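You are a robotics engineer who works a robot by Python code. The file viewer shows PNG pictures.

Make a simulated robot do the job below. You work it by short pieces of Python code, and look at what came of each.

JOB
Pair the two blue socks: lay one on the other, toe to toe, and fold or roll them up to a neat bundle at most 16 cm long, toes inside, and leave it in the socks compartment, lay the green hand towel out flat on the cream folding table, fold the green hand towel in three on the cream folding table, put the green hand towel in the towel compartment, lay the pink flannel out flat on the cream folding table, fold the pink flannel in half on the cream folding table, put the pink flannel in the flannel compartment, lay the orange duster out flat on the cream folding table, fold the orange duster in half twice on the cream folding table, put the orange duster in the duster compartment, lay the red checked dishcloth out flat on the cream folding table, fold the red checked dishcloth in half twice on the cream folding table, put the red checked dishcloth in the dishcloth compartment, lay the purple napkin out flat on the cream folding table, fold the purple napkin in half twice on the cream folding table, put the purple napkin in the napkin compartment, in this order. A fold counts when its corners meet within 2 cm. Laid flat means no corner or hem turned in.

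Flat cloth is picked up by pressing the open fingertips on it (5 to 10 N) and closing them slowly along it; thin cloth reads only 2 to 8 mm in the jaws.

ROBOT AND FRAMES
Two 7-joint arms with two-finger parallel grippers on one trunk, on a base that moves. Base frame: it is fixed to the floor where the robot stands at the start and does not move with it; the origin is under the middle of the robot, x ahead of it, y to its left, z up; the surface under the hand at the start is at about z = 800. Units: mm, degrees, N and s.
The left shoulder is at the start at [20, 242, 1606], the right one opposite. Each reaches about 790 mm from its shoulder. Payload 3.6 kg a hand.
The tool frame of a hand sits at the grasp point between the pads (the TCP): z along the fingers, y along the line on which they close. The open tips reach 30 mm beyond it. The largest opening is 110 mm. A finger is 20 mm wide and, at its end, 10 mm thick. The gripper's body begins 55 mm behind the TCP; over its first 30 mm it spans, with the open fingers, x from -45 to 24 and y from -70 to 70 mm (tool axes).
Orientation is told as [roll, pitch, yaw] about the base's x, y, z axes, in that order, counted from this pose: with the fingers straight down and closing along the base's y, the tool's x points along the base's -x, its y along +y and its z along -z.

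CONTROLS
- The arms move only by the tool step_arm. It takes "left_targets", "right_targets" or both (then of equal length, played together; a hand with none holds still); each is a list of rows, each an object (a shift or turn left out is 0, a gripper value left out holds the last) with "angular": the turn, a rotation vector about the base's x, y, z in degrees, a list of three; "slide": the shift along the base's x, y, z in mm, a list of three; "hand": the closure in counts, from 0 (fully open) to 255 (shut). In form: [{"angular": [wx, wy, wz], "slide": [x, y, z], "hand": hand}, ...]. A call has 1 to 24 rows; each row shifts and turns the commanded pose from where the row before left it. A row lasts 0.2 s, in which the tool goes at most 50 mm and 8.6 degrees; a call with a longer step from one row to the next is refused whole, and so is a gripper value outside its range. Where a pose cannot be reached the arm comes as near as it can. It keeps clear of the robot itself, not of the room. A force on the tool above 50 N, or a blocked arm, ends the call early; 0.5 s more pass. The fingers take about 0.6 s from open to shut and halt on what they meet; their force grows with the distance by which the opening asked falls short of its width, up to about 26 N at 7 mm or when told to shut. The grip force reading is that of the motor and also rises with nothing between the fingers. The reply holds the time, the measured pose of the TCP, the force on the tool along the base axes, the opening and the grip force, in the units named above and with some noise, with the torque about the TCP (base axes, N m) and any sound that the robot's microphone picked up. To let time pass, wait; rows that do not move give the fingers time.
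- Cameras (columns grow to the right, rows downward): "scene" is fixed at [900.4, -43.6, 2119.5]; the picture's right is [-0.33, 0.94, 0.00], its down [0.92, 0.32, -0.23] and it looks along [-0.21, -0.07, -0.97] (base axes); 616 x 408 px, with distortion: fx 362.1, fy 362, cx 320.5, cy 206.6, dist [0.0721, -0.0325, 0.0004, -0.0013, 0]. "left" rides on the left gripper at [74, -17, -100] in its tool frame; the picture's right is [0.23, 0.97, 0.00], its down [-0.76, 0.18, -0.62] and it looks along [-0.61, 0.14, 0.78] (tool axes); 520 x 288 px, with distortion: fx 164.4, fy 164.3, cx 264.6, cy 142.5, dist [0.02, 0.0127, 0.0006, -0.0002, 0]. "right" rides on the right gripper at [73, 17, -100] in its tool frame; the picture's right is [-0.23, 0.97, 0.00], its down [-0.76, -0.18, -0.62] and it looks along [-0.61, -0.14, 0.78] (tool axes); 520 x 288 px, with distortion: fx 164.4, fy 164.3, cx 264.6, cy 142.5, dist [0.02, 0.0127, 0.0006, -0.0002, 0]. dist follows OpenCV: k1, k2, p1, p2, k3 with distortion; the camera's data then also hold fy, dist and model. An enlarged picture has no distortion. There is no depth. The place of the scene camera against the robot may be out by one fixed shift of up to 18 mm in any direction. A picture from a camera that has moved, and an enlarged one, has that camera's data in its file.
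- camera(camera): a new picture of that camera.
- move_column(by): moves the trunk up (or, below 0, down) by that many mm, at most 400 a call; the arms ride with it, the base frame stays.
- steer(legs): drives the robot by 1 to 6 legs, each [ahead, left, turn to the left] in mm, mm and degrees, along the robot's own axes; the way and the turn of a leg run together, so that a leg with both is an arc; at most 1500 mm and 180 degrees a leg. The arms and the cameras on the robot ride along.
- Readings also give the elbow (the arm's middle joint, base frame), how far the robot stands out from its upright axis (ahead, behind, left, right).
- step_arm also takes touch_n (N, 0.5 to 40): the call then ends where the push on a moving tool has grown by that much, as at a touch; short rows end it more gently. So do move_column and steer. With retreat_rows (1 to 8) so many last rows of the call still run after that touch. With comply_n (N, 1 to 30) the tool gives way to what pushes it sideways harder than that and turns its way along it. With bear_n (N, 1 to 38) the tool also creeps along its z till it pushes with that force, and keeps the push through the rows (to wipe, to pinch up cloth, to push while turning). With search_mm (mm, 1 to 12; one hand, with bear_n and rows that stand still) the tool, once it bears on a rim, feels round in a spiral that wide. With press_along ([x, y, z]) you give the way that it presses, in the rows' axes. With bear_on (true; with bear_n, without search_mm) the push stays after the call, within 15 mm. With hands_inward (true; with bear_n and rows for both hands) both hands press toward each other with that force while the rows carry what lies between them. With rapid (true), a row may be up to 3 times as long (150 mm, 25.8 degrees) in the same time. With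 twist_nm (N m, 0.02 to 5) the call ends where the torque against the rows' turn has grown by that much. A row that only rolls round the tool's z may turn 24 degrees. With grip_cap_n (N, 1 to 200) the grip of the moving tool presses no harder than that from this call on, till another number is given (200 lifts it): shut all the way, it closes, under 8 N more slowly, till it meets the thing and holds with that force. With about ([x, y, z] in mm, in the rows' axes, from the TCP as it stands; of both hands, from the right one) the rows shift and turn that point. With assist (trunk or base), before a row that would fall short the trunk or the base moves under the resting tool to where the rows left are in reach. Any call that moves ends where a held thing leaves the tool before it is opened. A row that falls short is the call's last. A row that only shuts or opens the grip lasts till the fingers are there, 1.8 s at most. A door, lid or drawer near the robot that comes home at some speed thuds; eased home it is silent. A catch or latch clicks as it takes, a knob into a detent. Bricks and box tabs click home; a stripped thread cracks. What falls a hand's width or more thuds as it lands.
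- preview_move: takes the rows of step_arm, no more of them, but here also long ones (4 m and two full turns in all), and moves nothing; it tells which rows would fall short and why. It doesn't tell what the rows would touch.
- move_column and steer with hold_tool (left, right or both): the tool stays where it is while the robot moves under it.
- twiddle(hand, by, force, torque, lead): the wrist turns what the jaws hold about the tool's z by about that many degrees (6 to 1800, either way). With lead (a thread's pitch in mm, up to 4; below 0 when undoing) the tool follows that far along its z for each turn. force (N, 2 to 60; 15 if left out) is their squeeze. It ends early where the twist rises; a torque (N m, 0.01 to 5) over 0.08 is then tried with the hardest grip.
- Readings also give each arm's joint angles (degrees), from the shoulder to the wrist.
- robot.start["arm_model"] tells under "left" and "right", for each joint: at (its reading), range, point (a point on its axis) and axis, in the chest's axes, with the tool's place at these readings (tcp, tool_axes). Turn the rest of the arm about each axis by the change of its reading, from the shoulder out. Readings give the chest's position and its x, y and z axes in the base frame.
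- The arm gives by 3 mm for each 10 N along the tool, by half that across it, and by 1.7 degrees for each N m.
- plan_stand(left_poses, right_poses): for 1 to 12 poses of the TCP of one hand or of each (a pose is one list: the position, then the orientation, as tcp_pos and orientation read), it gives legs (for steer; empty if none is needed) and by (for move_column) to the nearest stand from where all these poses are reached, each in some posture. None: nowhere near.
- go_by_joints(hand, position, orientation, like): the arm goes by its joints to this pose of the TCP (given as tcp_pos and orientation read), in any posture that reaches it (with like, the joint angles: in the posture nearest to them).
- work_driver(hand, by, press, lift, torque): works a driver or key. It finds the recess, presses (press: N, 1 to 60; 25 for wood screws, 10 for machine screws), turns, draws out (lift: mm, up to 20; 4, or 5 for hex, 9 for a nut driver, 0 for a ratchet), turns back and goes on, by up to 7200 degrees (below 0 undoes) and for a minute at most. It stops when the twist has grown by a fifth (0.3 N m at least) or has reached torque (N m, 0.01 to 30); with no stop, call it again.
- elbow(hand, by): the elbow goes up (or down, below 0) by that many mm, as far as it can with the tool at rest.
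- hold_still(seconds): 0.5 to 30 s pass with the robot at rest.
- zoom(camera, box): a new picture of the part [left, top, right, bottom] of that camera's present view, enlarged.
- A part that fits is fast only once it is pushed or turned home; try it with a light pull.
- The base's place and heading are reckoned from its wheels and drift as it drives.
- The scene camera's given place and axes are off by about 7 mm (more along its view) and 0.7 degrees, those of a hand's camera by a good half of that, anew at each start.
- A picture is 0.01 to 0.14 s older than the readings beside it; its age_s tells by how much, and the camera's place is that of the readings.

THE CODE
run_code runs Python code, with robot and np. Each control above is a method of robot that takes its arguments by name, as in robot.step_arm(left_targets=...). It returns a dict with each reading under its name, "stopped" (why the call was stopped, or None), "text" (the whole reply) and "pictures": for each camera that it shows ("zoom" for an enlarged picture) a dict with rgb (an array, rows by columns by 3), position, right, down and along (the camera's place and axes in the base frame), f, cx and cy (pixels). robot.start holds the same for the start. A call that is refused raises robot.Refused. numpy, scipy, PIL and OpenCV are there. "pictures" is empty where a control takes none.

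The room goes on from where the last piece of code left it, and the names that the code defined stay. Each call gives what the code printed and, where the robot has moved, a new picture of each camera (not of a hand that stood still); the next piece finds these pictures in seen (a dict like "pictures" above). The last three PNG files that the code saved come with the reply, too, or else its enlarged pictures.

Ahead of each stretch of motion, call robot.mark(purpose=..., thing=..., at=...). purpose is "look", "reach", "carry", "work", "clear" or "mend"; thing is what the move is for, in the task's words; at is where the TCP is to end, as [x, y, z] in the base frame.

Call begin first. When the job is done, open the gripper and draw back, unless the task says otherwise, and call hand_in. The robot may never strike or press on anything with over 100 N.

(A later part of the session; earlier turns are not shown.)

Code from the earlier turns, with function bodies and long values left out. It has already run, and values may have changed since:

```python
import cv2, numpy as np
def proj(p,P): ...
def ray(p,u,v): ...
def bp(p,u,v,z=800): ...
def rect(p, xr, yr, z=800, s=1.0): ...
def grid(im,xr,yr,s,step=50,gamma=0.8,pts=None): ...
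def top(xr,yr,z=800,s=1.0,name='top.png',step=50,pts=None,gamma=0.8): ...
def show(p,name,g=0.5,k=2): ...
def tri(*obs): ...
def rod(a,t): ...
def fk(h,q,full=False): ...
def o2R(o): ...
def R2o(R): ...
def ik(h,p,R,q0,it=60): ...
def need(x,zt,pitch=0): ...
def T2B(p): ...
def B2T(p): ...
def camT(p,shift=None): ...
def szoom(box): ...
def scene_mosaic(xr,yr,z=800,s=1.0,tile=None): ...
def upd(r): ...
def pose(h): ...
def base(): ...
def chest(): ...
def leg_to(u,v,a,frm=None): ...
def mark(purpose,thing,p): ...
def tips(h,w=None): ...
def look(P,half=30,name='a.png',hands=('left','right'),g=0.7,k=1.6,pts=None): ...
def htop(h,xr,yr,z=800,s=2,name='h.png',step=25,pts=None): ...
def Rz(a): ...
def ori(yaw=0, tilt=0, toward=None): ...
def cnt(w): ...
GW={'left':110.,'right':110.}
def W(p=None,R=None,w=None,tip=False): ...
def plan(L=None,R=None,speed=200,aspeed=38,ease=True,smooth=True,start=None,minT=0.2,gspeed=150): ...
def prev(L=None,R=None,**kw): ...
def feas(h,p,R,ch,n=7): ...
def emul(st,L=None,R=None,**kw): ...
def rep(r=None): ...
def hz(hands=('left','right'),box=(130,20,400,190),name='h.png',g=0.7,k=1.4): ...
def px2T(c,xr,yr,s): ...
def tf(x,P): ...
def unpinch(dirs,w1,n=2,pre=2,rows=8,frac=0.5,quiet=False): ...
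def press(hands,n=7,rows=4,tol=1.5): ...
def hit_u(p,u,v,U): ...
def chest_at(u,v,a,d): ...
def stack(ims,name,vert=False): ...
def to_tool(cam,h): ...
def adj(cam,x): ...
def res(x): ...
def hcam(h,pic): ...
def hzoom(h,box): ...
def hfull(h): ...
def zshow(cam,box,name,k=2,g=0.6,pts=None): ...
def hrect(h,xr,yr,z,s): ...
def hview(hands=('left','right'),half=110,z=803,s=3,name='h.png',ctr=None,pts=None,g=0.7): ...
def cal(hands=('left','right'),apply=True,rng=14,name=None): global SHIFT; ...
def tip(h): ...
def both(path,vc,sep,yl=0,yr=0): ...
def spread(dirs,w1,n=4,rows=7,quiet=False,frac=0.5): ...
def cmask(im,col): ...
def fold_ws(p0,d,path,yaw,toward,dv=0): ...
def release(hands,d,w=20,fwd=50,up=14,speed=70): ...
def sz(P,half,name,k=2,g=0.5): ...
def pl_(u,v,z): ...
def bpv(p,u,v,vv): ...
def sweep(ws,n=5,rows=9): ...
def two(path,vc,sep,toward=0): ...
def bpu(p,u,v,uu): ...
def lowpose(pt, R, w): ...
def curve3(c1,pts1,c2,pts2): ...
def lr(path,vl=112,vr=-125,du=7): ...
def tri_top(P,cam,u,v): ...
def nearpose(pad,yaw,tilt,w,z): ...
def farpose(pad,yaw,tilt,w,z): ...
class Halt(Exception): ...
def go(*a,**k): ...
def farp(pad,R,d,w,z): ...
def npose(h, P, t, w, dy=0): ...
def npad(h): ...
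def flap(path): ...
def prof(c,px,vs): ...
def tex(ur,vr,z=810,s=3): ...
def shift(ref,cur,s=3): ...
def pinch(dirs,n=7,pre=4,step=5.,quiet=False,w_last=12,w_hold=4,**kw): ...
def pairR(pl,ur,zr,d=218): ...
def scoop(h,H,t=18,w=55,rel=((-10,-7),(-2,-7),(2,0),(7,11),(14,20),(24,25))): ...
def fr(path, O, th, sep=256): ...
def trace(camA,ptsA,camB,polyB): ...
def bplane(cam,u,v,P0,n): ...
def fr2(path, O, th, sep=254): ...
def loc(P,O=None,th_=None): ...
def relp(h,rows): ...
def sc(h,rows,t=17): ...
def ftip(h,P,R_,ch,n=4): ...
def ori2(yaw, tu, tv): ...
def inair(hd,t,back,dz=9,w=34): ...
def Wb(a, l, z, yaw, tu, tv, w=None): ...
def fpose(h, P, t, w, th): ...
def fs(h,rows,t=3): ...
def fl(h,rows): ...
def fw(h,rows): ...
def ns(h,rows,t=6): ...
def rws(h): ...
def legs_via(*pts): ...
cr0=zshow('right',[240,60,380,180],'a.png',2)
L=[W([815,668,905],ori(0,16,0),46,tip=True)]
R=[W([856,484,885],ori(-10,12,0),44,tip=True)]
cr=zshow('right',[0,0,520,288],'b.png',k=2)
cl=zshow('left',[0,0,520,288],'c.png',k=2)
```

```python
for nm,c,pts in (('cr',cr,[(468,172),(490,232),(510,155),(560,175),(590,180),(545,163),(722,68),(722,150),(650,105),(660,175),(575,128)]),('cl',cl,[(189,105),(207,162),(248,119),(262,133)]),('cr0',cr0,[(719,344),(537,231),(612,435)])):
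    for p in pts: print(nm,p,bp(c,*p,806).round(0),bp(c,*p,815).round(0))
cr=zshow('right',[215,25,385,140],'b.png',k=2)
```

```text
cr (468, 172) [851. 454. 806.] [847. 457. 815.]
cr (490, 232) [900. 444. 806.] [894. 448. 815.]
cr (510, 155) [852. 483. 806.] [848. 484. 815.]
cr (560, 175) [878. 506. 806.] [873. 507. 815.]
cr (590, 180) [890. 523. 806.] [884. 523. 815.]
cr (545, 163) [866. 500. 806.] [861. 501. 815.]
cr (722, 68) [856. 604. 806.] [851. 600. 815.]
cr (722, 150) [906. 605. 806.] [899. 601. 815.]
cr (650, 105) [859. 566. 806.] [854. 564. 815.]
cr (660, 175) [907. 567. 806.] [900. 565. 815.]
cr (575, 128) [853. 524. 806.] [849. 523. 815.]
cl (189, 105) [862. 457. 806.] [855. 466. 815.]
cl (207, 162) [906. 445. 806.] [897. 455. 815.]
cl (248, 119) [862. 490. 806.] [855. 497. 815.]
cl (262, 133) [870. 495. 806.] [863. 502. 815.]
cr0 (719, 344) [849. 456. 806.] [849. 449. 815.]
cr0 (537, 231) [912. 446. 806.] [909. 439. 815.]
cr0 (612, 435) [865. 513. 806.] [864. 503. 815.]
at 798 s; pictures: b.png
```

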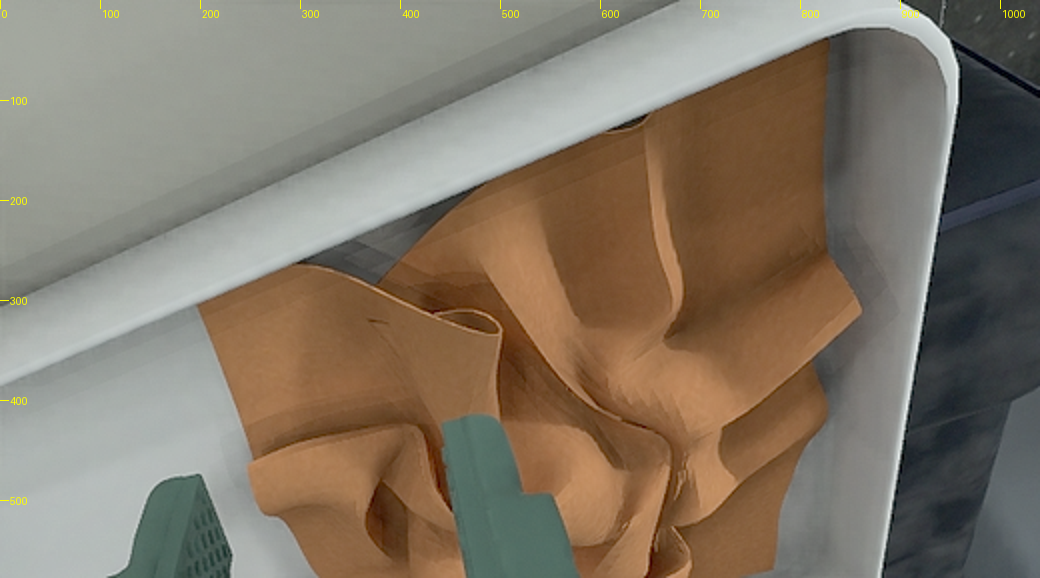

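```python
mark('reach','orange duster',[876,479,838])
Rr=ori(-16,12,-5)
go(None,[W([872,480,850],Rr,36,tip=True),W([876,479,822],Rr,36,tip=True)])
print(tips('right'))
cr=zshow('right',[190,30,360,145],'b.png',k=2)
```

```text
L [805.1 668.6 932.1] [ -0.2 -15.9  -0.2] w 45.8 gf 0.1 F [ 0.   0.  -0.4] elb [ 561.  884. 1086.] q [  93   26  -78   81  102 -106   87]
R [869.2 478.8 851.6] [  2.4 -11.7 -16.2] w 35.6 gf 0.1 F [-0.1  1.   0.1] elb [ 575.  351. 1082.] q [ 95  -5 -95  28 108 -86  76]
t 798.9 base [176.3 533.6   0.3] chest [ 251.8  533.3 1126.2] bow 12.0 [-240.0, 523.0]
[[[880.  458.5 823.5]
  [861.2 463.9 819.5]
  [858.5 454.3 819.1]
  [877.3 448.8 823.1]]

 [[889.6 492.7 825. ]
  [870.8 498.2 821. ]
  [873.5 507.8 821.4]
  [892.3 502.3 825.4]]]
at 799 s; pictures: scene, right, b.png
```

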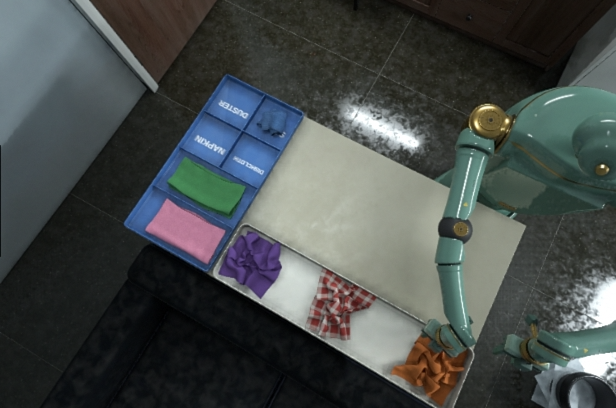

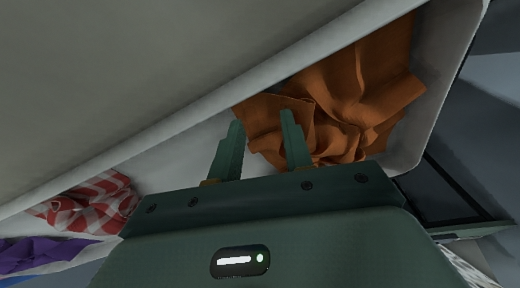

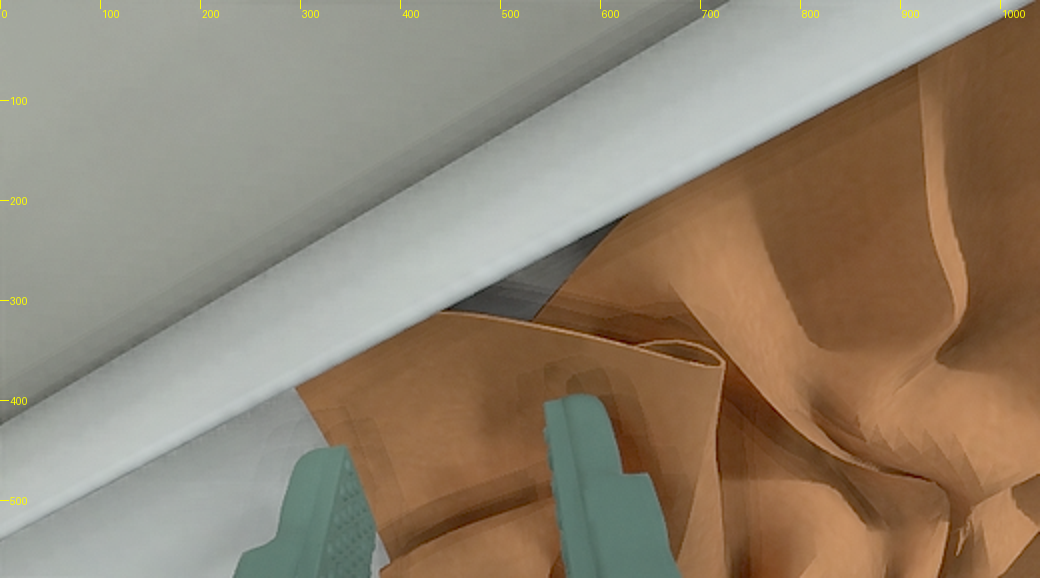

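```python
T=tips('right').reshape(-1,3).copy();T[:,2]-=14
cr=zshow('right',[190,30,360,145],'b.png',k=2,pts=list(T)+list(tips('right').reshape(-1,3)))
for p in [(297,387),(330,445),(385,565),(442,312),(533,322),(630,346),(720,365),(628,215)]: print(p,bp(cr,*p,806).round(0),bp(cr,*p,815).round(0))
```

```text
(297, 387) [854. 455. 806.] [848. 460. 815.]
(330, 445) [868. 452. 806.] [862. 457. 815.]
(385, 565) [906. 441. 806.] [897. 446. 815.]
(442, 312) [854. 486. 806.] [849. 489. 815.]
(533, 322) [864. 499. 806.] [859. 501. 815.]
(630, 346) [879. 513. 806.] [872. 513. 815.]
(720, 365) [892. 526. 806.] [885. 526. 815.]
(628, 215) [855. 521. 806.] [849. 521. 815.]
at 799 s; pictures: b.png
```

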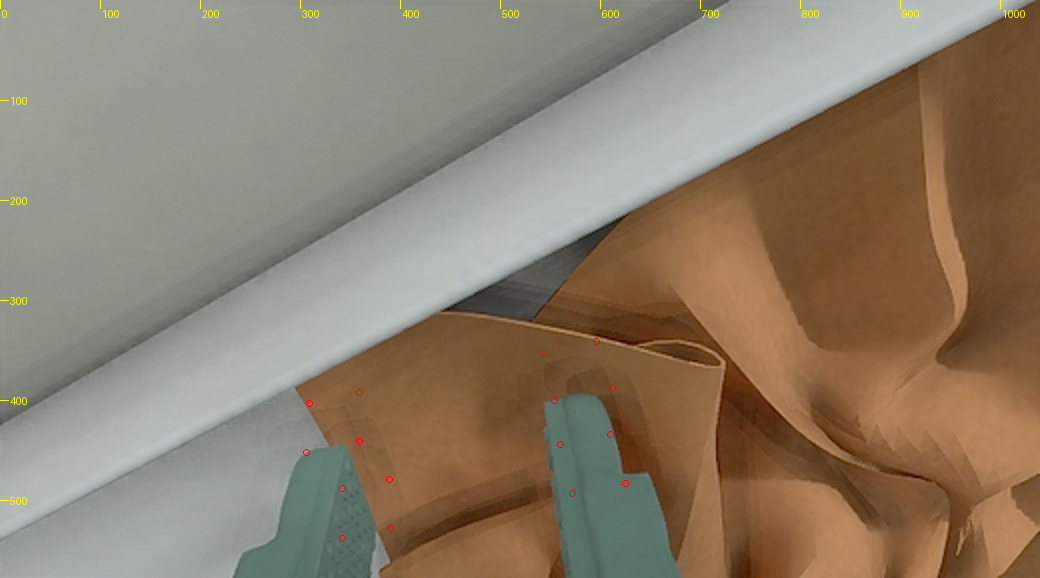

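```python
mark('work','orange duster',[869,478,838])
go(None,[W([875,477.5,812],Rr,30,tip=True)],quiet=True)
r=pinch({'right':None},n=8,pre=4,step=4)
print(tips('right').mean((0,1)))
cr=zshow('right',[190,30,360,145],'b.png',k=2)
```

```text
L [804. 668. 932.] [ -0.1 -15.8  -0.1] w 45.8 gf 0.0 F [0.3 0.1 0.1] elb [ 561.  884. 1086.] q [  93   26  -78   81  102 -106   87]
R [871.  476.7 836. ] [  2.2 -12.2 -16.4] w 0.2 gf 0.0 F [ 0.2 -0.4  8. ] elb [ 571.  362. 1071.] q [ 93  -8 -94  23 106 -84  73]
t 808.0 base [176.3 533.6   0.3] chest [ 250.4  533.8 1126.3] bow 12.0 [-240.0, 523.0]
[877.4 476.1 806.7]
at 808 s; pictures: scene, right, b.png
```

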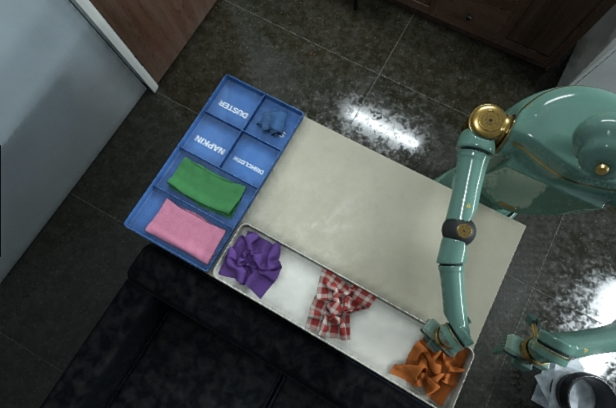

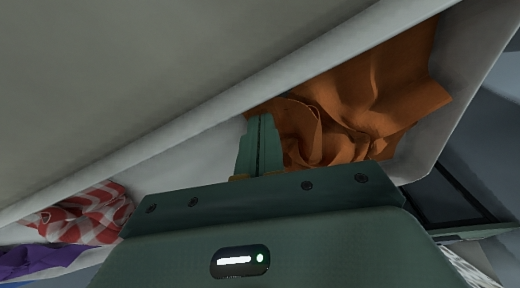

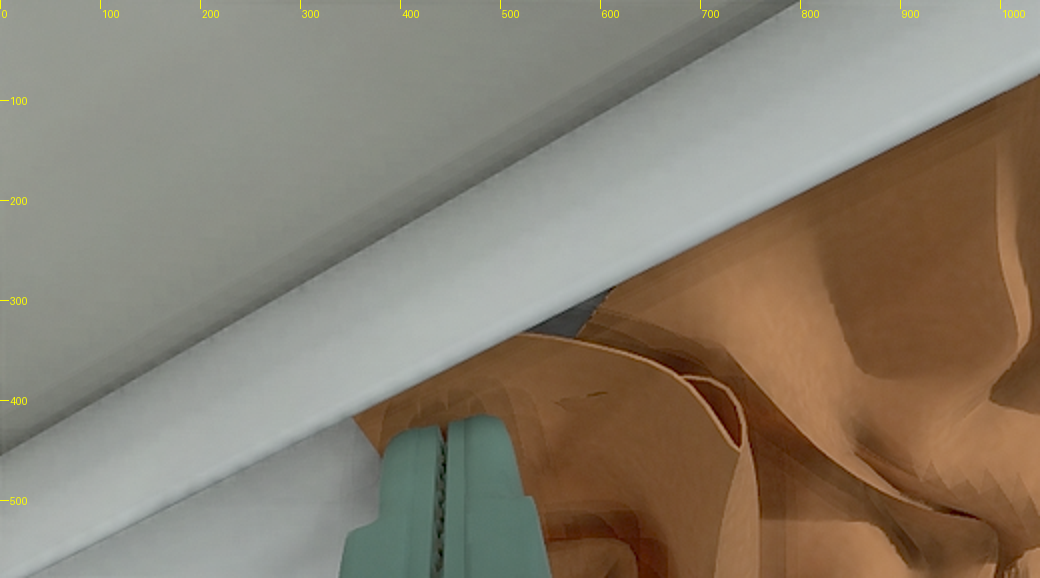

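```python
for p in [(353,417),(380,455),(520,334),(580,340),(680,378),(740,445),(615,288)]: print(p,bp(cr,*p,806).round(0),bp(cr,*p,815).round(0))
print(tips('right'))
top((800,1080),(400,660),805,3.2,'a.png')
cl=zshow('left',[70,30,240,145],'c.png',k=2)
```

```text
(353, 417) [857. 466. 806.] [850. 470. 815.]
(380, 455) [866. 465. 806.] [859. 469. 815.]
(520, 334) [857. 498. 806.] [851. 500. 815.]
(580, 340) [863. 506. 806.] [857. 507. 815.]
(680, 378) [880. 518. 806.] [872. 518. 815.]
(740, 445) [901. 523. 806.] [892. 522. 815.]
(615, 288) [857. 514. 806.] [851. 515. 815.]
[[[886.7 473.2 808.8]
  [868.  478.7 804.6]
  [865.2 469.1 804.2]
  [884.  463.6 808.4]]

 [[886.8 473.4 808.8]
  [868.  478.9 804.6]
  [870.8 488.5 805. ]
  [889.5 483.  809.2]]]
at 808 s; pictures: a.png, c.png
```

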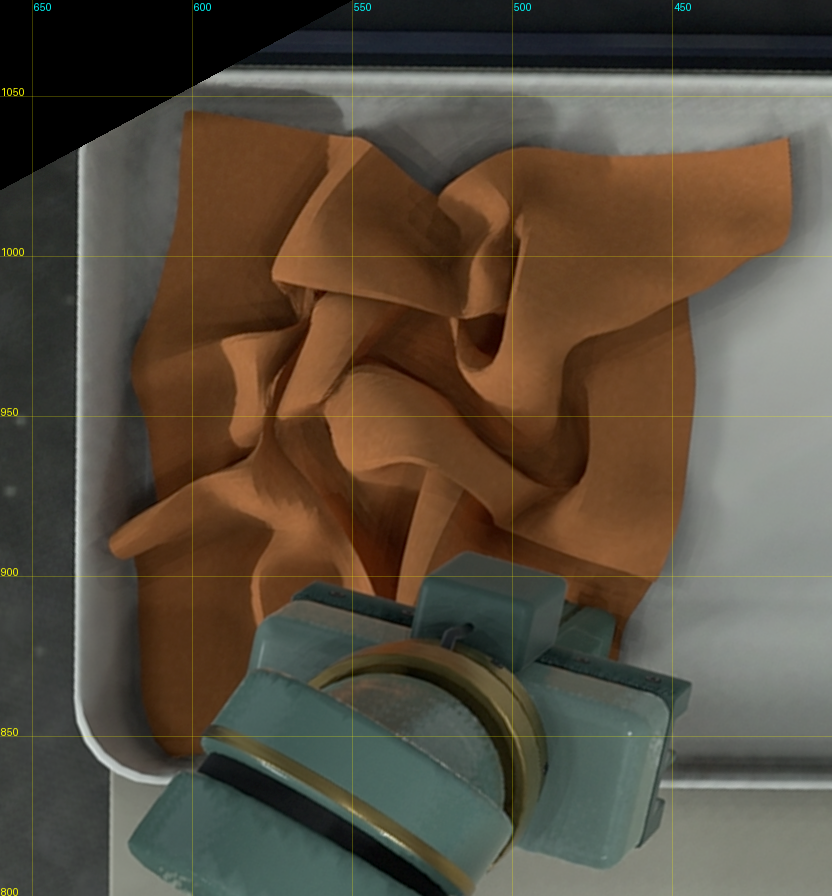

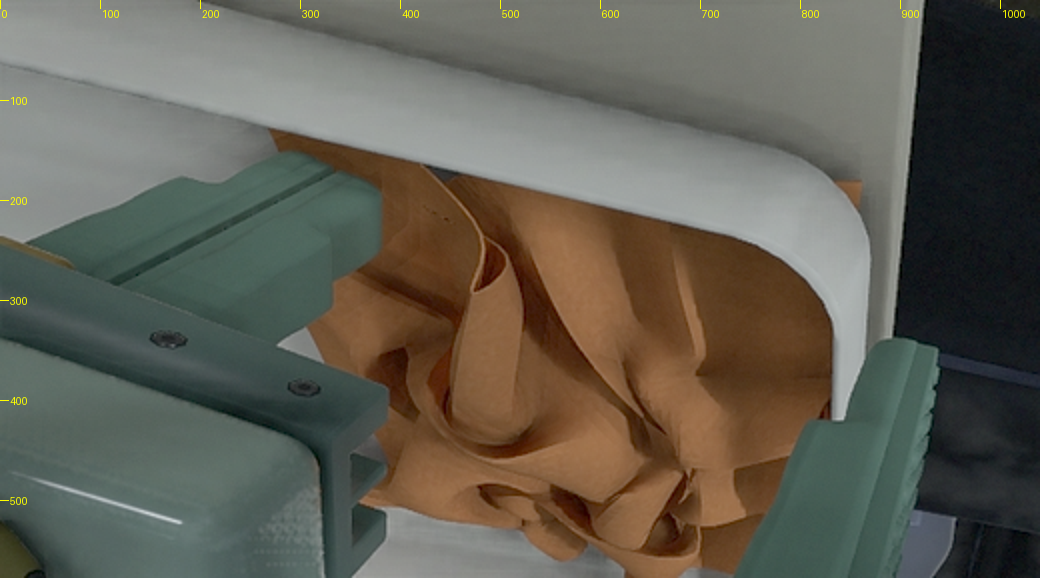

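```python
mark('mend','orange duster',[866,455,836])
d=np.array([-0.15,-0.99,0])
spread({'right':d},44,n=4,rows=6)
print(tips('right'))
cr=zshow('right',[190,30,360,145],'b.png',k=2)
```

```text
L [804.5 667.9 931.7] [ -0.1 -15.8  -0.1] w 45.8 gf 0.0 F [ 0.3 -0.5  0. ] elb [ 561.  884. 1086.] q [  93   26  -78   81  102 -106   87]
R [868.2 455.6 837.1] [  2.3 -12.1 -16.2] w 44.0 gf 0.1 F [-0.4  0.6  3.1] elb [ 579.  319. 1074.] q [ 94   1 -95  36 105 -84  78]
t 809.7 base [176.3 533.6   0.3] chest [ 250.9  533.8 1126.2] bow 12.0 [-240.0, 523.0]
[[[878.  431.2 809. ]
  [859.2 436.6 804.8]
  [856.5 427.  804.4]
  [875.3 421.5 808.6]]

 [[889.9 473.5 810.7]
  [871.1 478.9 806.6]
  [873.8 488.6 806.9]
  [892.6 483.1 811.1]]]
at 810 s; pictures: scene, right, b.png
```

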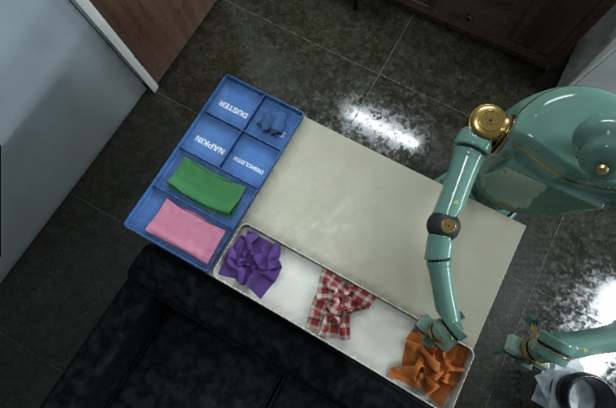

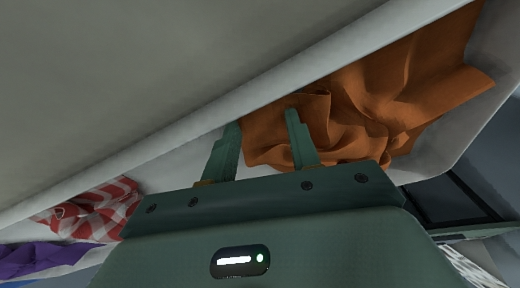

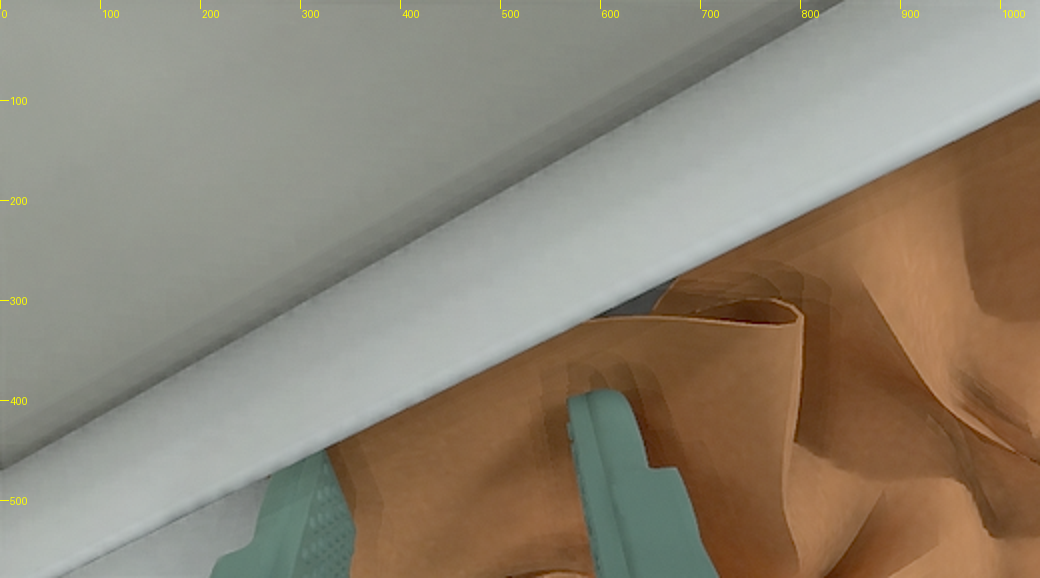

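```python
mark('mend','orange duster',[868,452,836])
p=tip('right')
go(None,[W([p[0]-1,p[1]-4,p[2]-0.5],ori(-16,12),tip=True)],opts={'bear_n':4},quiet=True)
press(['right'],n=8,rows=3)
print(tips('right'))
r=pinch({'right':None},n=8,pre=1,step=4)
cr=zshow('right',[190,30,360,145],'b.png',k=2)
```

```text
[[[876.8 427.2 809.8]
  [858.  432.7 805.7]
  [855.2 423.1 805.7]
  [873.9 417.6 809.7]]

 [[889.2 469.5 809.9]
  [870.4 475.  805.9]
  [873.2 484.6 805.9]
  [892.  479.1 810. ]]]
L [804. 668. 932.] [ -0.2 -16.    0. ] w 45.8 gf 0.1 F [ 0.7  0.1 -0.1] elb [ 561.  884. 1086.] q [  93   26  -78   81  102 -106   87]
R [867.8 452.6 836.3] [  0.1 -11.7 -16.4] w 3.0 gf 3.4 F [-0.1  1.   7.7] elb [ 578.  331. 1070.] q [ 93  -2 -94  31 105 -87  77]
t 820.1 base [176.3 533.6   0.3] chest [ 250.4  533.9 1126.2] bow 12.0 [-240.0, 523.0]
at 820 s; pictures: scene, right, b.png
```

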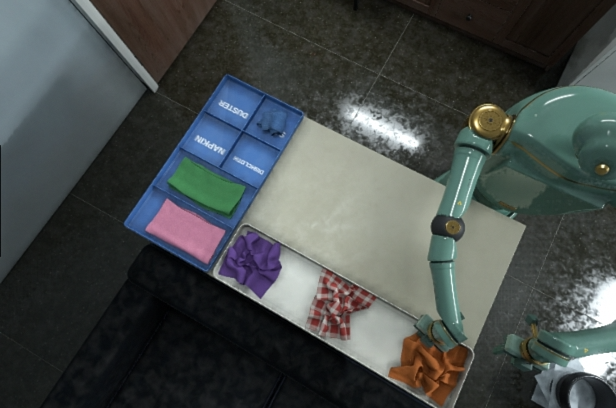

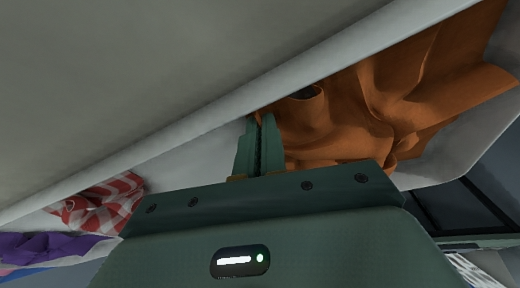

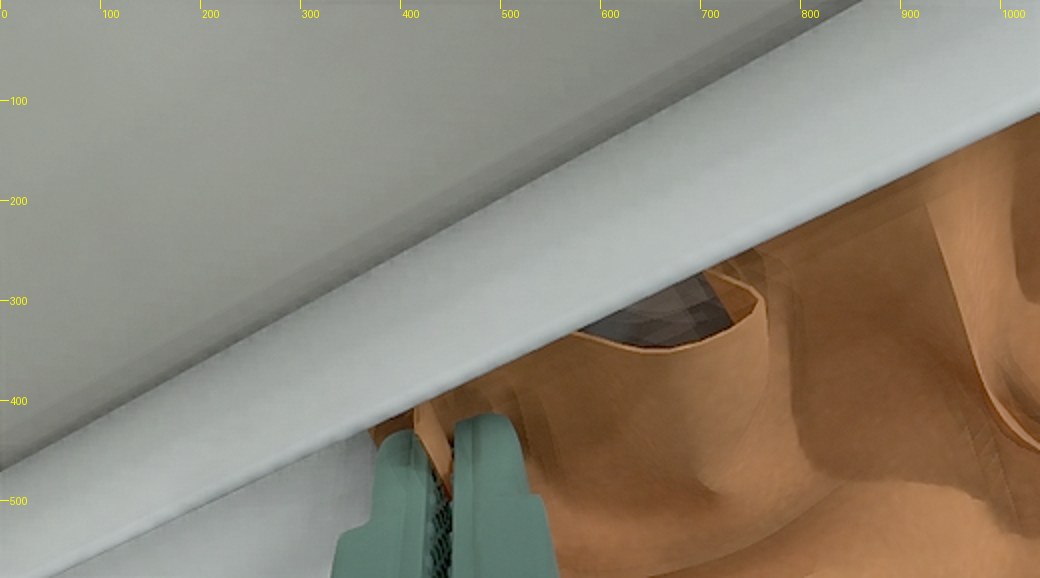

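```python
mark('carry','orange duster',[860,400,895])
GW['right']=0
go(None,[W([873,448,822],ori(-16,12),tip=True)],speed=60)
go(None,[W([868,398,868],ori(-10,14),tip=True)],speed=120)
top((800,1080),(360,660),805,3.0,'a.png')
cr=zshow('right',[190,10,400,150],'b.png',k=2)
cl=zshow('left',[70,30,240,145],'c.png',k=2)
```

```text
L [804.6 668.7 931.8] [ -0.2 -16.    0. ] w 45.8 gf 0.1 F [0.1 0.8 0.2] elb [ 561.  884. 1086.] q [  94   26  -78   81  102 -106   87]
R [868.1 449.8 846.4] [ -0.4 -11.8 -15.7] w 2.1 gf 25.9 F [-0.1 -0.5 -0.1] elb [ 581.  320. 1079.] q [ 94   0 -94  35 105 -88  79]
t 821.1 base [176.3 533.6   0.3] chest [ 251.5  533.  1125.1] bow 12.0 [-239.0, 524.0]
L [804.5 668.5 931.7] [ -0.2 -15.9  -0. ] w 45.8 gf 0.1 F [0.1 0.3 0.1] elb [ 561.  884. 1086.] q [  93   26  -78   81  102 -106   87]
R [858.9 398.  897.9] [  0.4 -14.4 -10. ] w 2.1 gf 25.9 F [ 0.1  0.2 -0.4] elb [ 581.  239. 1104.] q [ 99  16 -93  57 105 -91  81]
t 822.2 base [176.3 533.6   0.3] chest [ 251.3  532.8 1125.2] bow 12.0 [-239.0, 524.0]
at 822 s; pictures: scene, right, a.png, b.png, c.png
```

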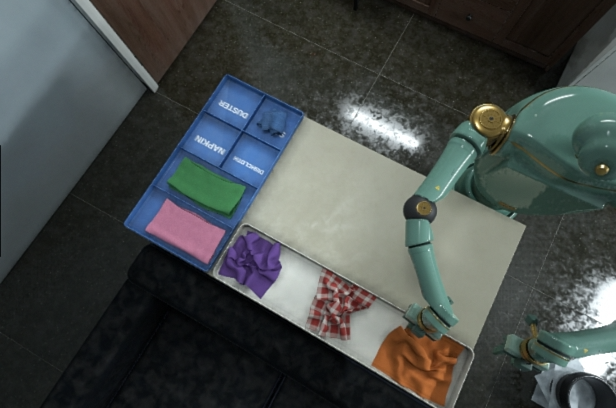

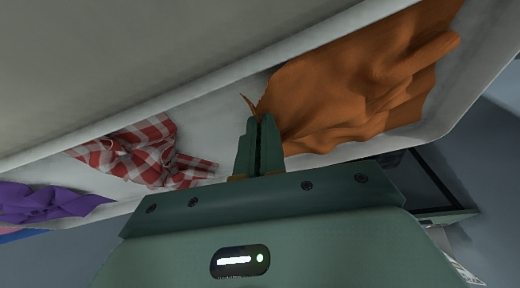

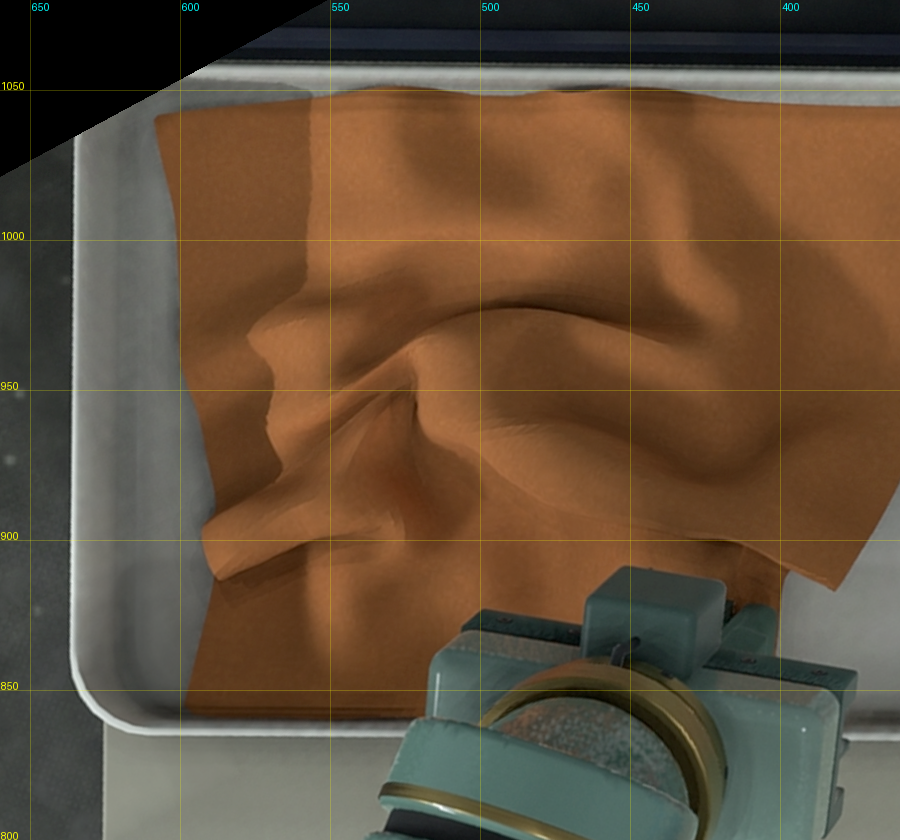

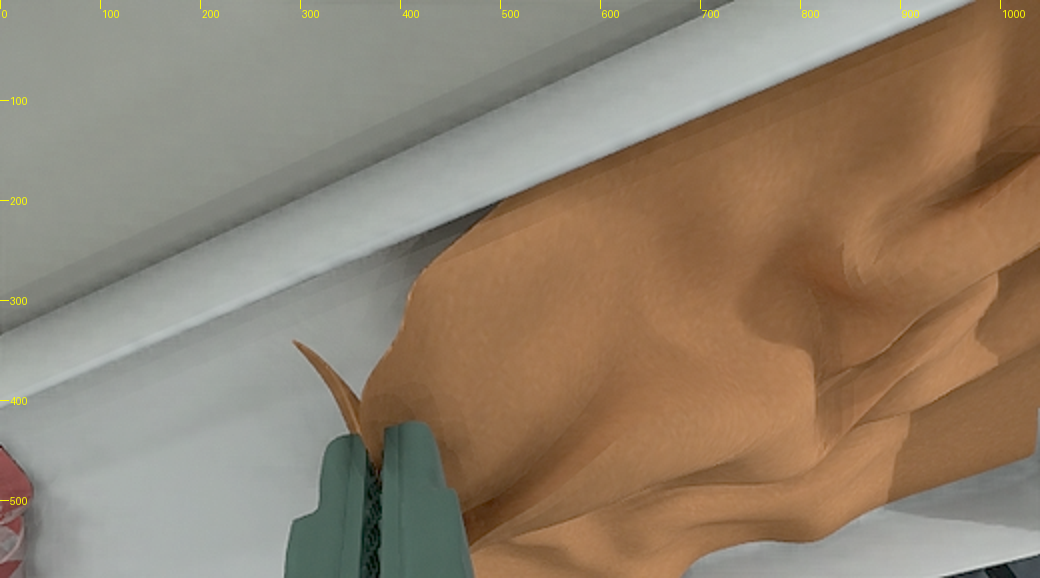

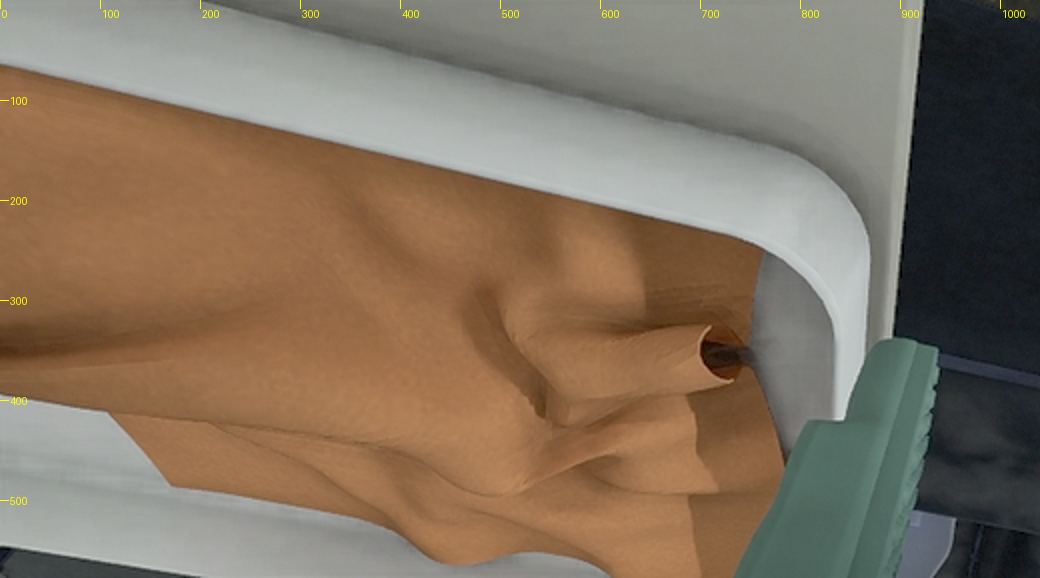

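```python
for p in [(765,252),(752,325)]: print(p,bp(cl,*p,806).round(0))
for t in (6,8,10):
    print(t,prev([W([850,590,870],ori(0,t),44,tip=True),W([857,559,822],ori(0,t),44,tip=True),W([857,559,806],ori(0,t),44,tip=True)],None)[1][:200])
```

```text
(765, 252) [864. 591. 806.]
(752, 325) [891. 585. 806.]
6 left hand would fall short: row 5 (row 5: the arm is stretched; short by 18.0 mm and 0.0 degrees; the last pose is in reach with the trunk moved by -150.0 mm; with assist the robot looks for a place f
8 every row is in reach
10 every row is in reach
at 822 s; pictures: scene
```

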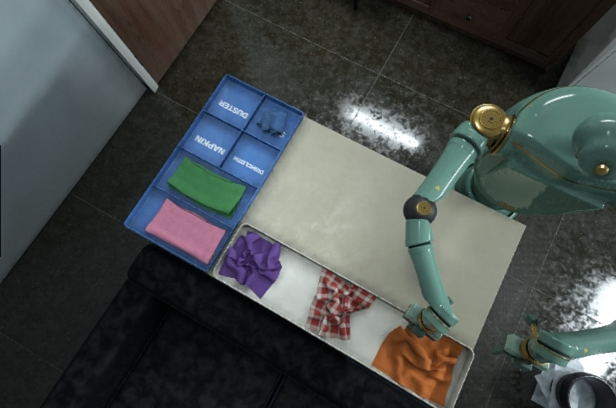

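```python
mark('reach','orange duster',[853,562,838])
go([W([848,585,880],ori(0,11),42,tip=True),W([857,562,850],ori(0,9),42,tip=True),W([857,561,818],ori(0,9),42,tip=True)],None)
T=tips('left').reshape(-1,3).copy();T[:,2]-=11
print(T)
cl=zshow('left',[180,30,350,145],'c.png',k=2,pts=list(T))
```

```text
L [851.9 560.2 848.3] [-0.1 -9.  -0.2] w 43.4 gf 0.0 F [ 0.7 -0.2 -0.5] elb [ 565.  698. 1066.] q [ 90  -9 -77  25  95 -94  62]
R [858.9 398.  897.5] [  0.4 -14.3 -10.1] w 2.1 gf 25.8 F [-0.9 -1.1 -0.4] elb [ 581.  239. 1104.] q [ 99  16 -93  57 105 -91  81]
t 824.2 base [176.3 533.6   0.3] chest [ 251.2  532.7 1125.2] bow 12.0 [-239.0, 524.0]
[[866.4 538.4 809.3]
 [846.7 538.5 806.1]
 [846.6 528.5 806.2]
 [866.4 528.4 809.3]
 [866.6 581.8 809.2]
 [846.8 581.9 806.1]
 [846.9 591.9 806.1]
 [866.6 591.8 809.2]]
at 824 s; pictures: scene, left, c.png
```

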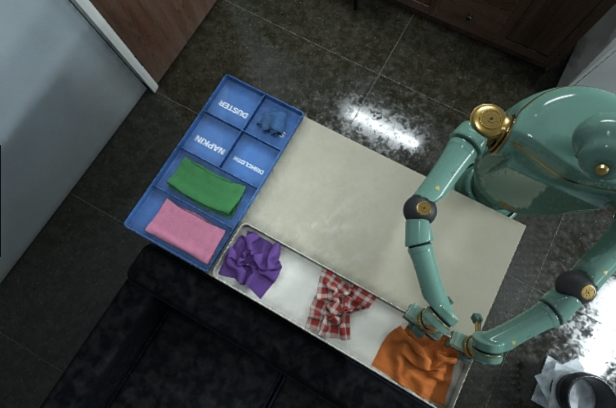

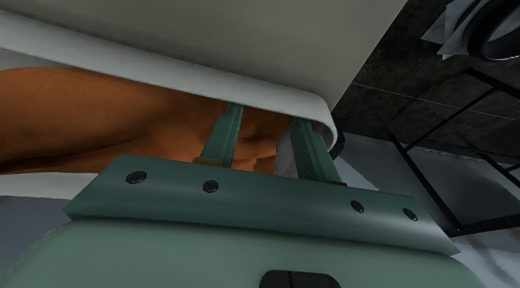

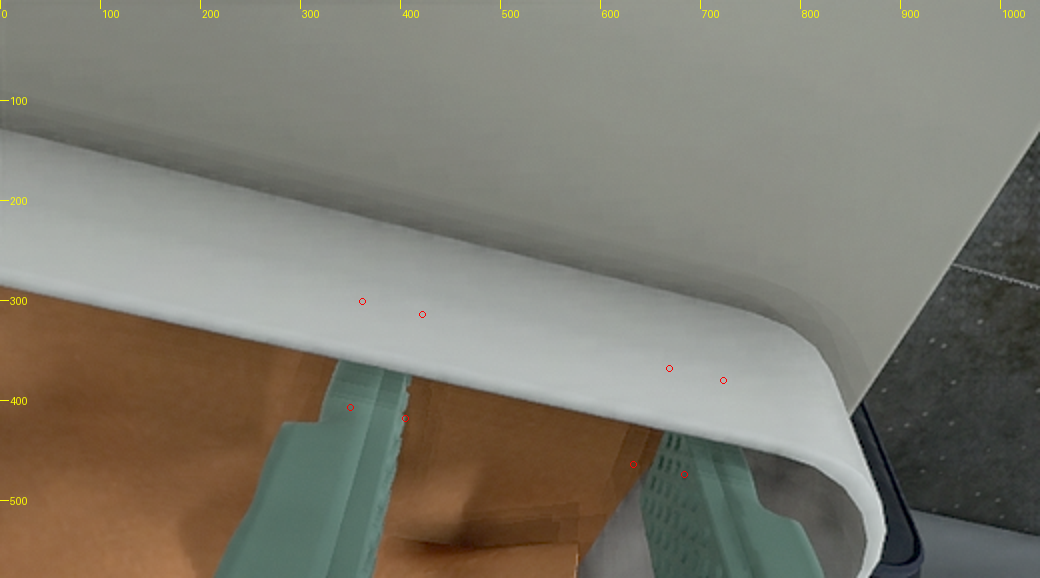

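```python
for p in [(635,480),(580,565)]: print(p,bp(cl,*p,806).round(0))
mark('work','orange duster',[853,555,836])
go([W([857,555,811],ori(0,9),42,tip=True)],None,quiet=True)
press(['left'],n=8,rows=3)
print(tips('left'))
r=pinch({'left':None},n=8,pre=1,step=4)
cr=zshow('right',[280,0,520,160],'b.png',k=2)
```

```text
(635, 480) [873. 584. 806.]
(580, 565) [900. 581. 806.]
[[[868.2 534.5 808.3]
  [848.4 534.4 805.3]
  [848.5 524.4 805.3]
  [868.3 524.5 808.4]]

 [[868.  577.9 808.3]
  [848.2 577.8 805.2]
  [848.2 587.8 805.2]
  [867.9 587.9 808.3]]]
L [851.8 553.7 834.9] [-0.1 -9.2  0.2] w 2.8 gf 3.4 F [ 0.7 -2.7  8.3] elb [ 559.  674. 1066.] q [ 90 -14 -77  17  93 -90  58]
R [858.6 400.  897.4] [  0.5 -14.3 -10. ] w 2.1 gf 26.3 F [-0.   2.7 -0.7] elb [ 576.  236. 1103.] q [ 99  16 -93  57 105 -91  80]
t 834.4 base [176.3 533.6   0.3] chest [ 250.8  532.6 1125. ] bow 12.0 [-239.0, 524.0]
at 834 s; pictures: scene, left, b.png
```

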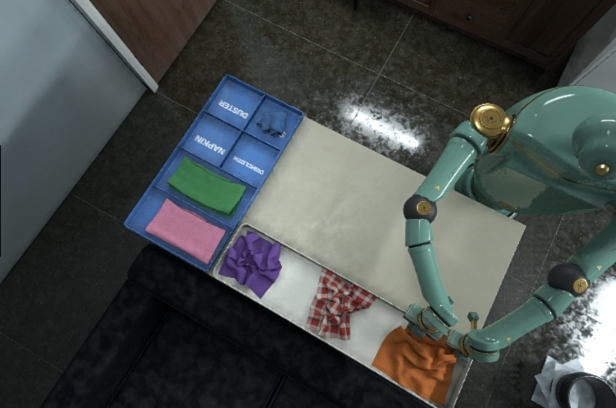

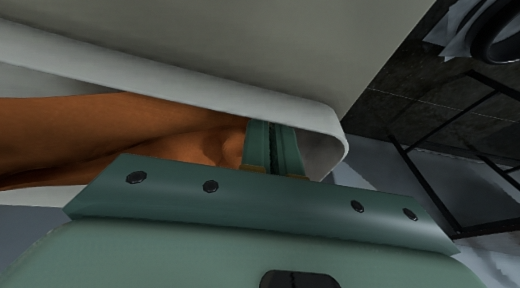

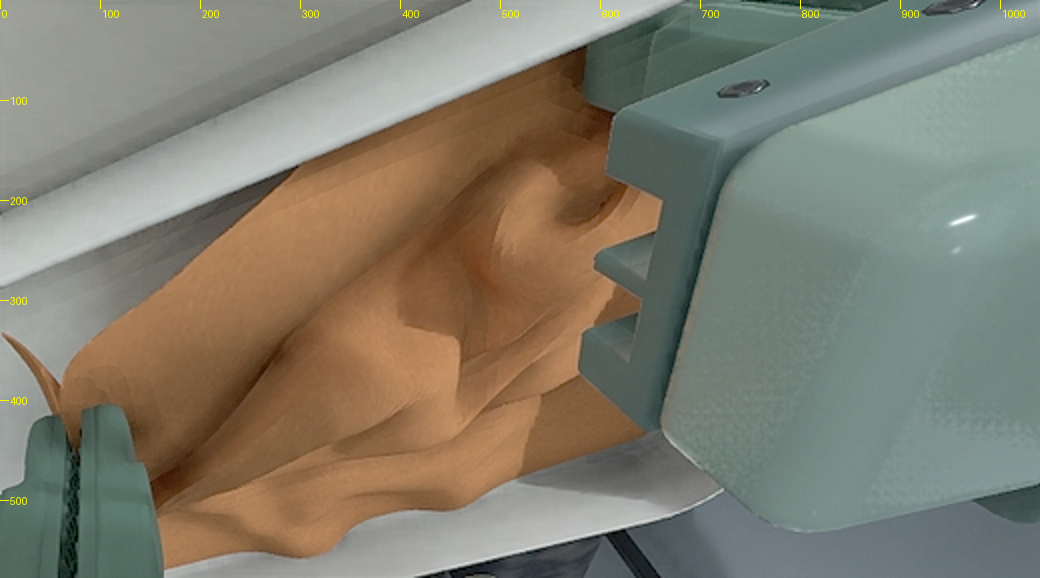

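```python
mark('carry','orange duster',[858,556,900])
GW['left']=0;GW['right']=0
go([W([861,554,825],ori(0,10),tip=True),W([866,556,868],ori(0,14),tip=True)],[W([868,399,866],ori(-8,14),tip=True),W([866,396,868],ori(0,14),tip=True)],speed=70)
top((800,1080),(320,660),805,2.6,'a.png')
cl=zshow('left',[60,10,340,170],'c.png',k=2)
```

```text
L [859.9 558.5 894.7] [  0.6 -13.4   0.1] w 2.3 gf 2.8 F [ 0.9 -0.8  1. ] elb [ 573.  716. 1072.] q [  91   -6  -69   36   88 -101   71]
R [861.2 395.4 897.5] [ -0.3 -13.8  -0.4] w 2.1 gf 25.8 F [-0.7 -0.7  0.1] elb [ 578.  230. 1102.] q [ 98  17 -91  57 106 -91  70]
t 836.1 base [176.3 533.6   0.3] chest [ 251.5  535.1 1125.2] bow 12.1 [-239.0, 524.0]
at 836 s; pictures: scene, right, left, a.png, c.png
```

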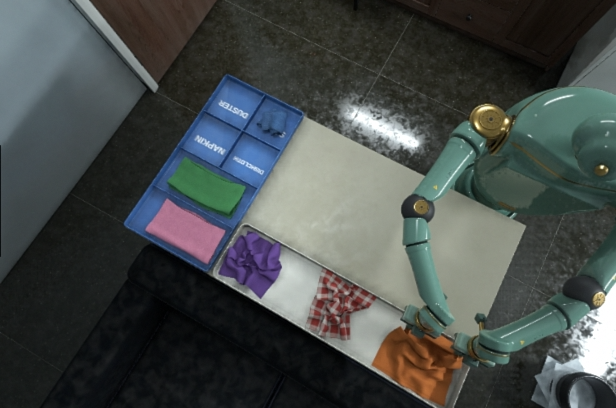

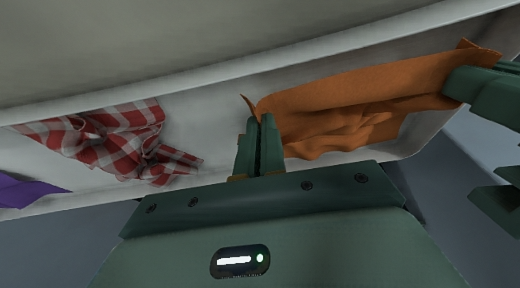

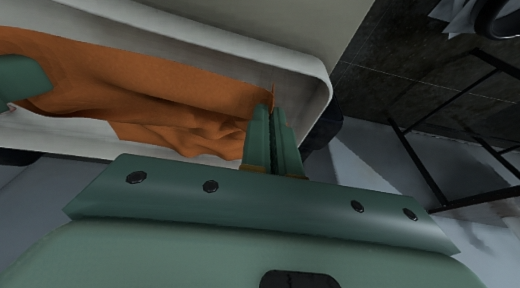

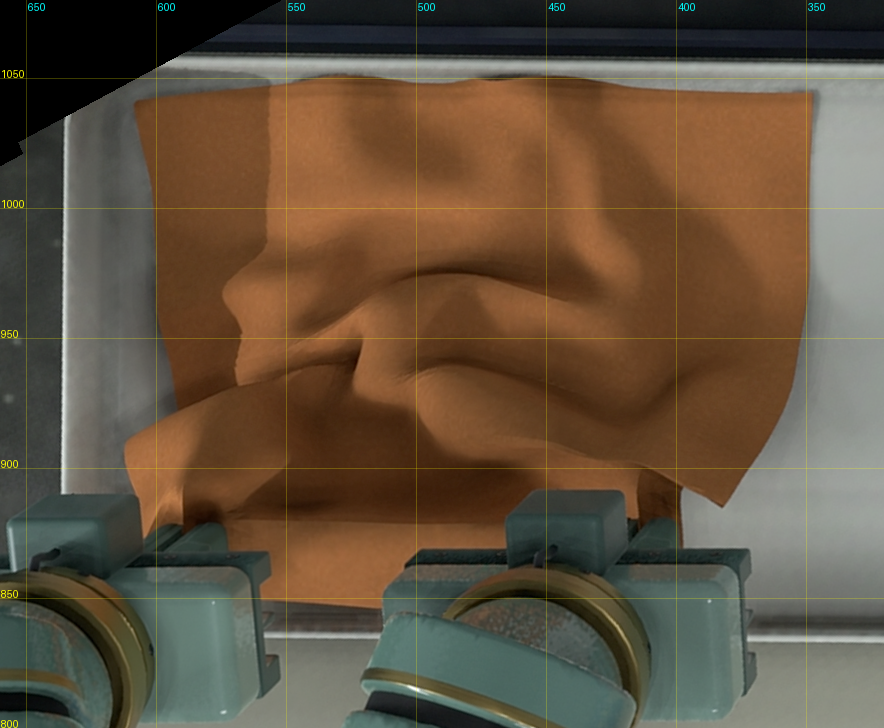

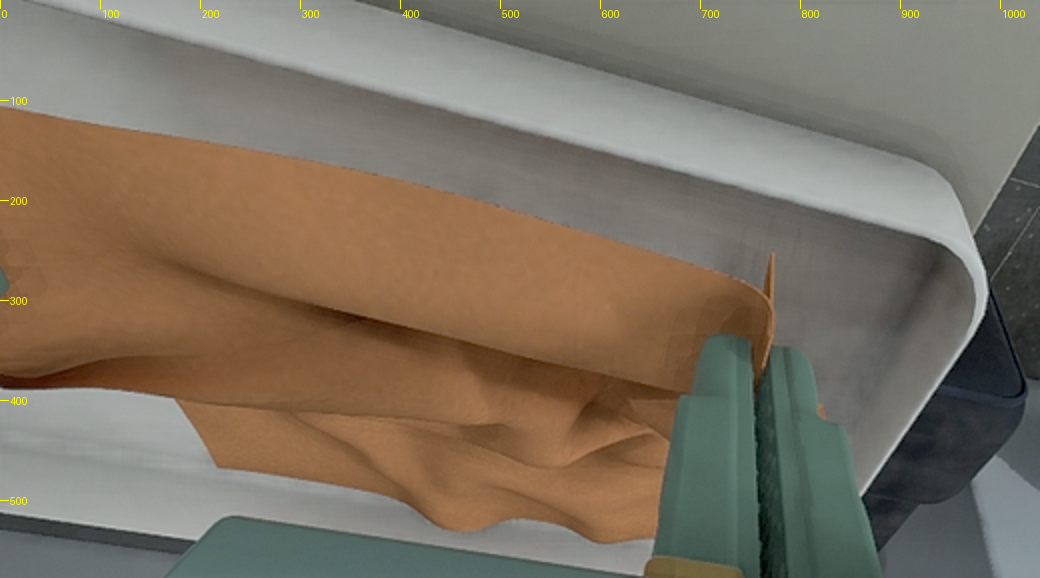

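```python
r=upd(robot.step_arm(left_targets=[{'hand':255,'slide':[0,0,0]}]*3));rep(r)
print(r['text'][:900])
```

```text
L [859.9 558.2 894.8] [  0.6 -13.4  -0. ] w 2.3 gf 2.3 F [ 0.2 -1.2 -0.3] elb [ 574.  718. 1076.] q [  91   -6  -69   36   88 -101   70]
R [861.2 395.4 897.5] [ -0.3 -13.8  -0.4] w 2.1 gf 26.0 F [ 0.  -0.2  0.5] elb [ 578.  230. 1102.] q [ 98  17 -91  57 106 -91  70]
t 836.8 base [176.3 533.6   0.3] chest [ 251.5  535.1 1125.2] bow 12.1 [-239.0, 524.0]
time_s: 836.8
left_tcp_pos: [937.4, 415.2, 894.8]
left_orientation: [0.6, -13.4, -9.1]
left_contact_force: [0.0, -1.2, -0.3]
left_mean force: [0.0, -0.34, 0.11]
left_ft_torque: [0.03, -0.01, 0.0]
left_grip_width: 2.3
left_gripper_force: 2.3
left_joint angles: [91.2, -5.8, -68.9, 36.2, 87.9, -100.9, 70.5]
left_elbow: [680.4, 617.7, 1075.7]
right_tcp_pos: [912.9, 254.2, 897.5]
right_orientation: [-0.3, -13.8, -9.5]
right_contact_force: [0.0, -0.2, 0.5]
right_mean force: [0.15, -0.3, -0.02]
right_ft_torque: [0.01, 0.0, -0.03]
right_grip_width: 2.1
right_gripper_force: 26.0
right_joint angles: [98.5, 16.6, -90.7, 57.2, 105.5, -91.2, 69.6]
right_elbow: [606.9, 136.1, 1102.4]
left joints allow a turn about the tool's z of: [240.0, -100.0]
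trunk travel left (down, up): [-239.0, 524.0]
robot x, y, heading: [258.5, 499.0, -8.8]
stands out: [714.0, 300.0, 300.0, 369.0]
chest position: [333.0, 488.
at 837 s; pictures: scene
```

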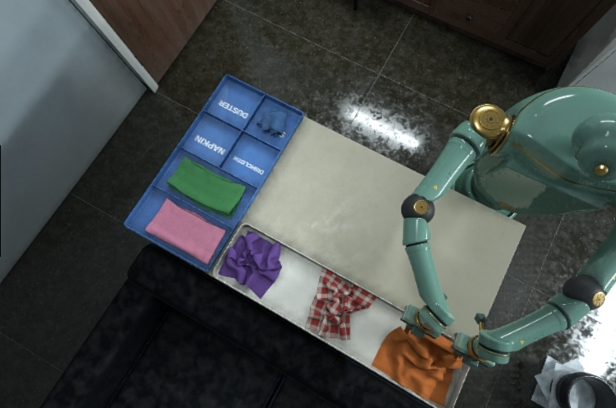

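```python
r=upd(robot.step_arm(left_targets=[{'hand':255,'slide':[0,0,0]}]*3,grip_cap_n=24));rep(r)
```

```text
L [859.8 558.2 894.7] [  0.6 -13.4  -0. ] w 2.3 gf 2.3 F [ 0.3 -0.4  0.3] elb [ 577.  719. 1074.] q [  91   -6  -69   36   88 -101   70]
R [861.2 395.4 897.4] [ -0.3 -13.8  -0.4] w 2.1 gf 25.7 F [-0.5  0.  -0.5] elb [ 580.  231. 1102.] q [ 98  17 -91  57 106 -91  70]
t 837.5 base [176.3 533.6   0.3] chest [ 251.5  535.1 1125.2] bow 12.1 [-239.0, 524.0]
at 838 s; pictures: scene
```

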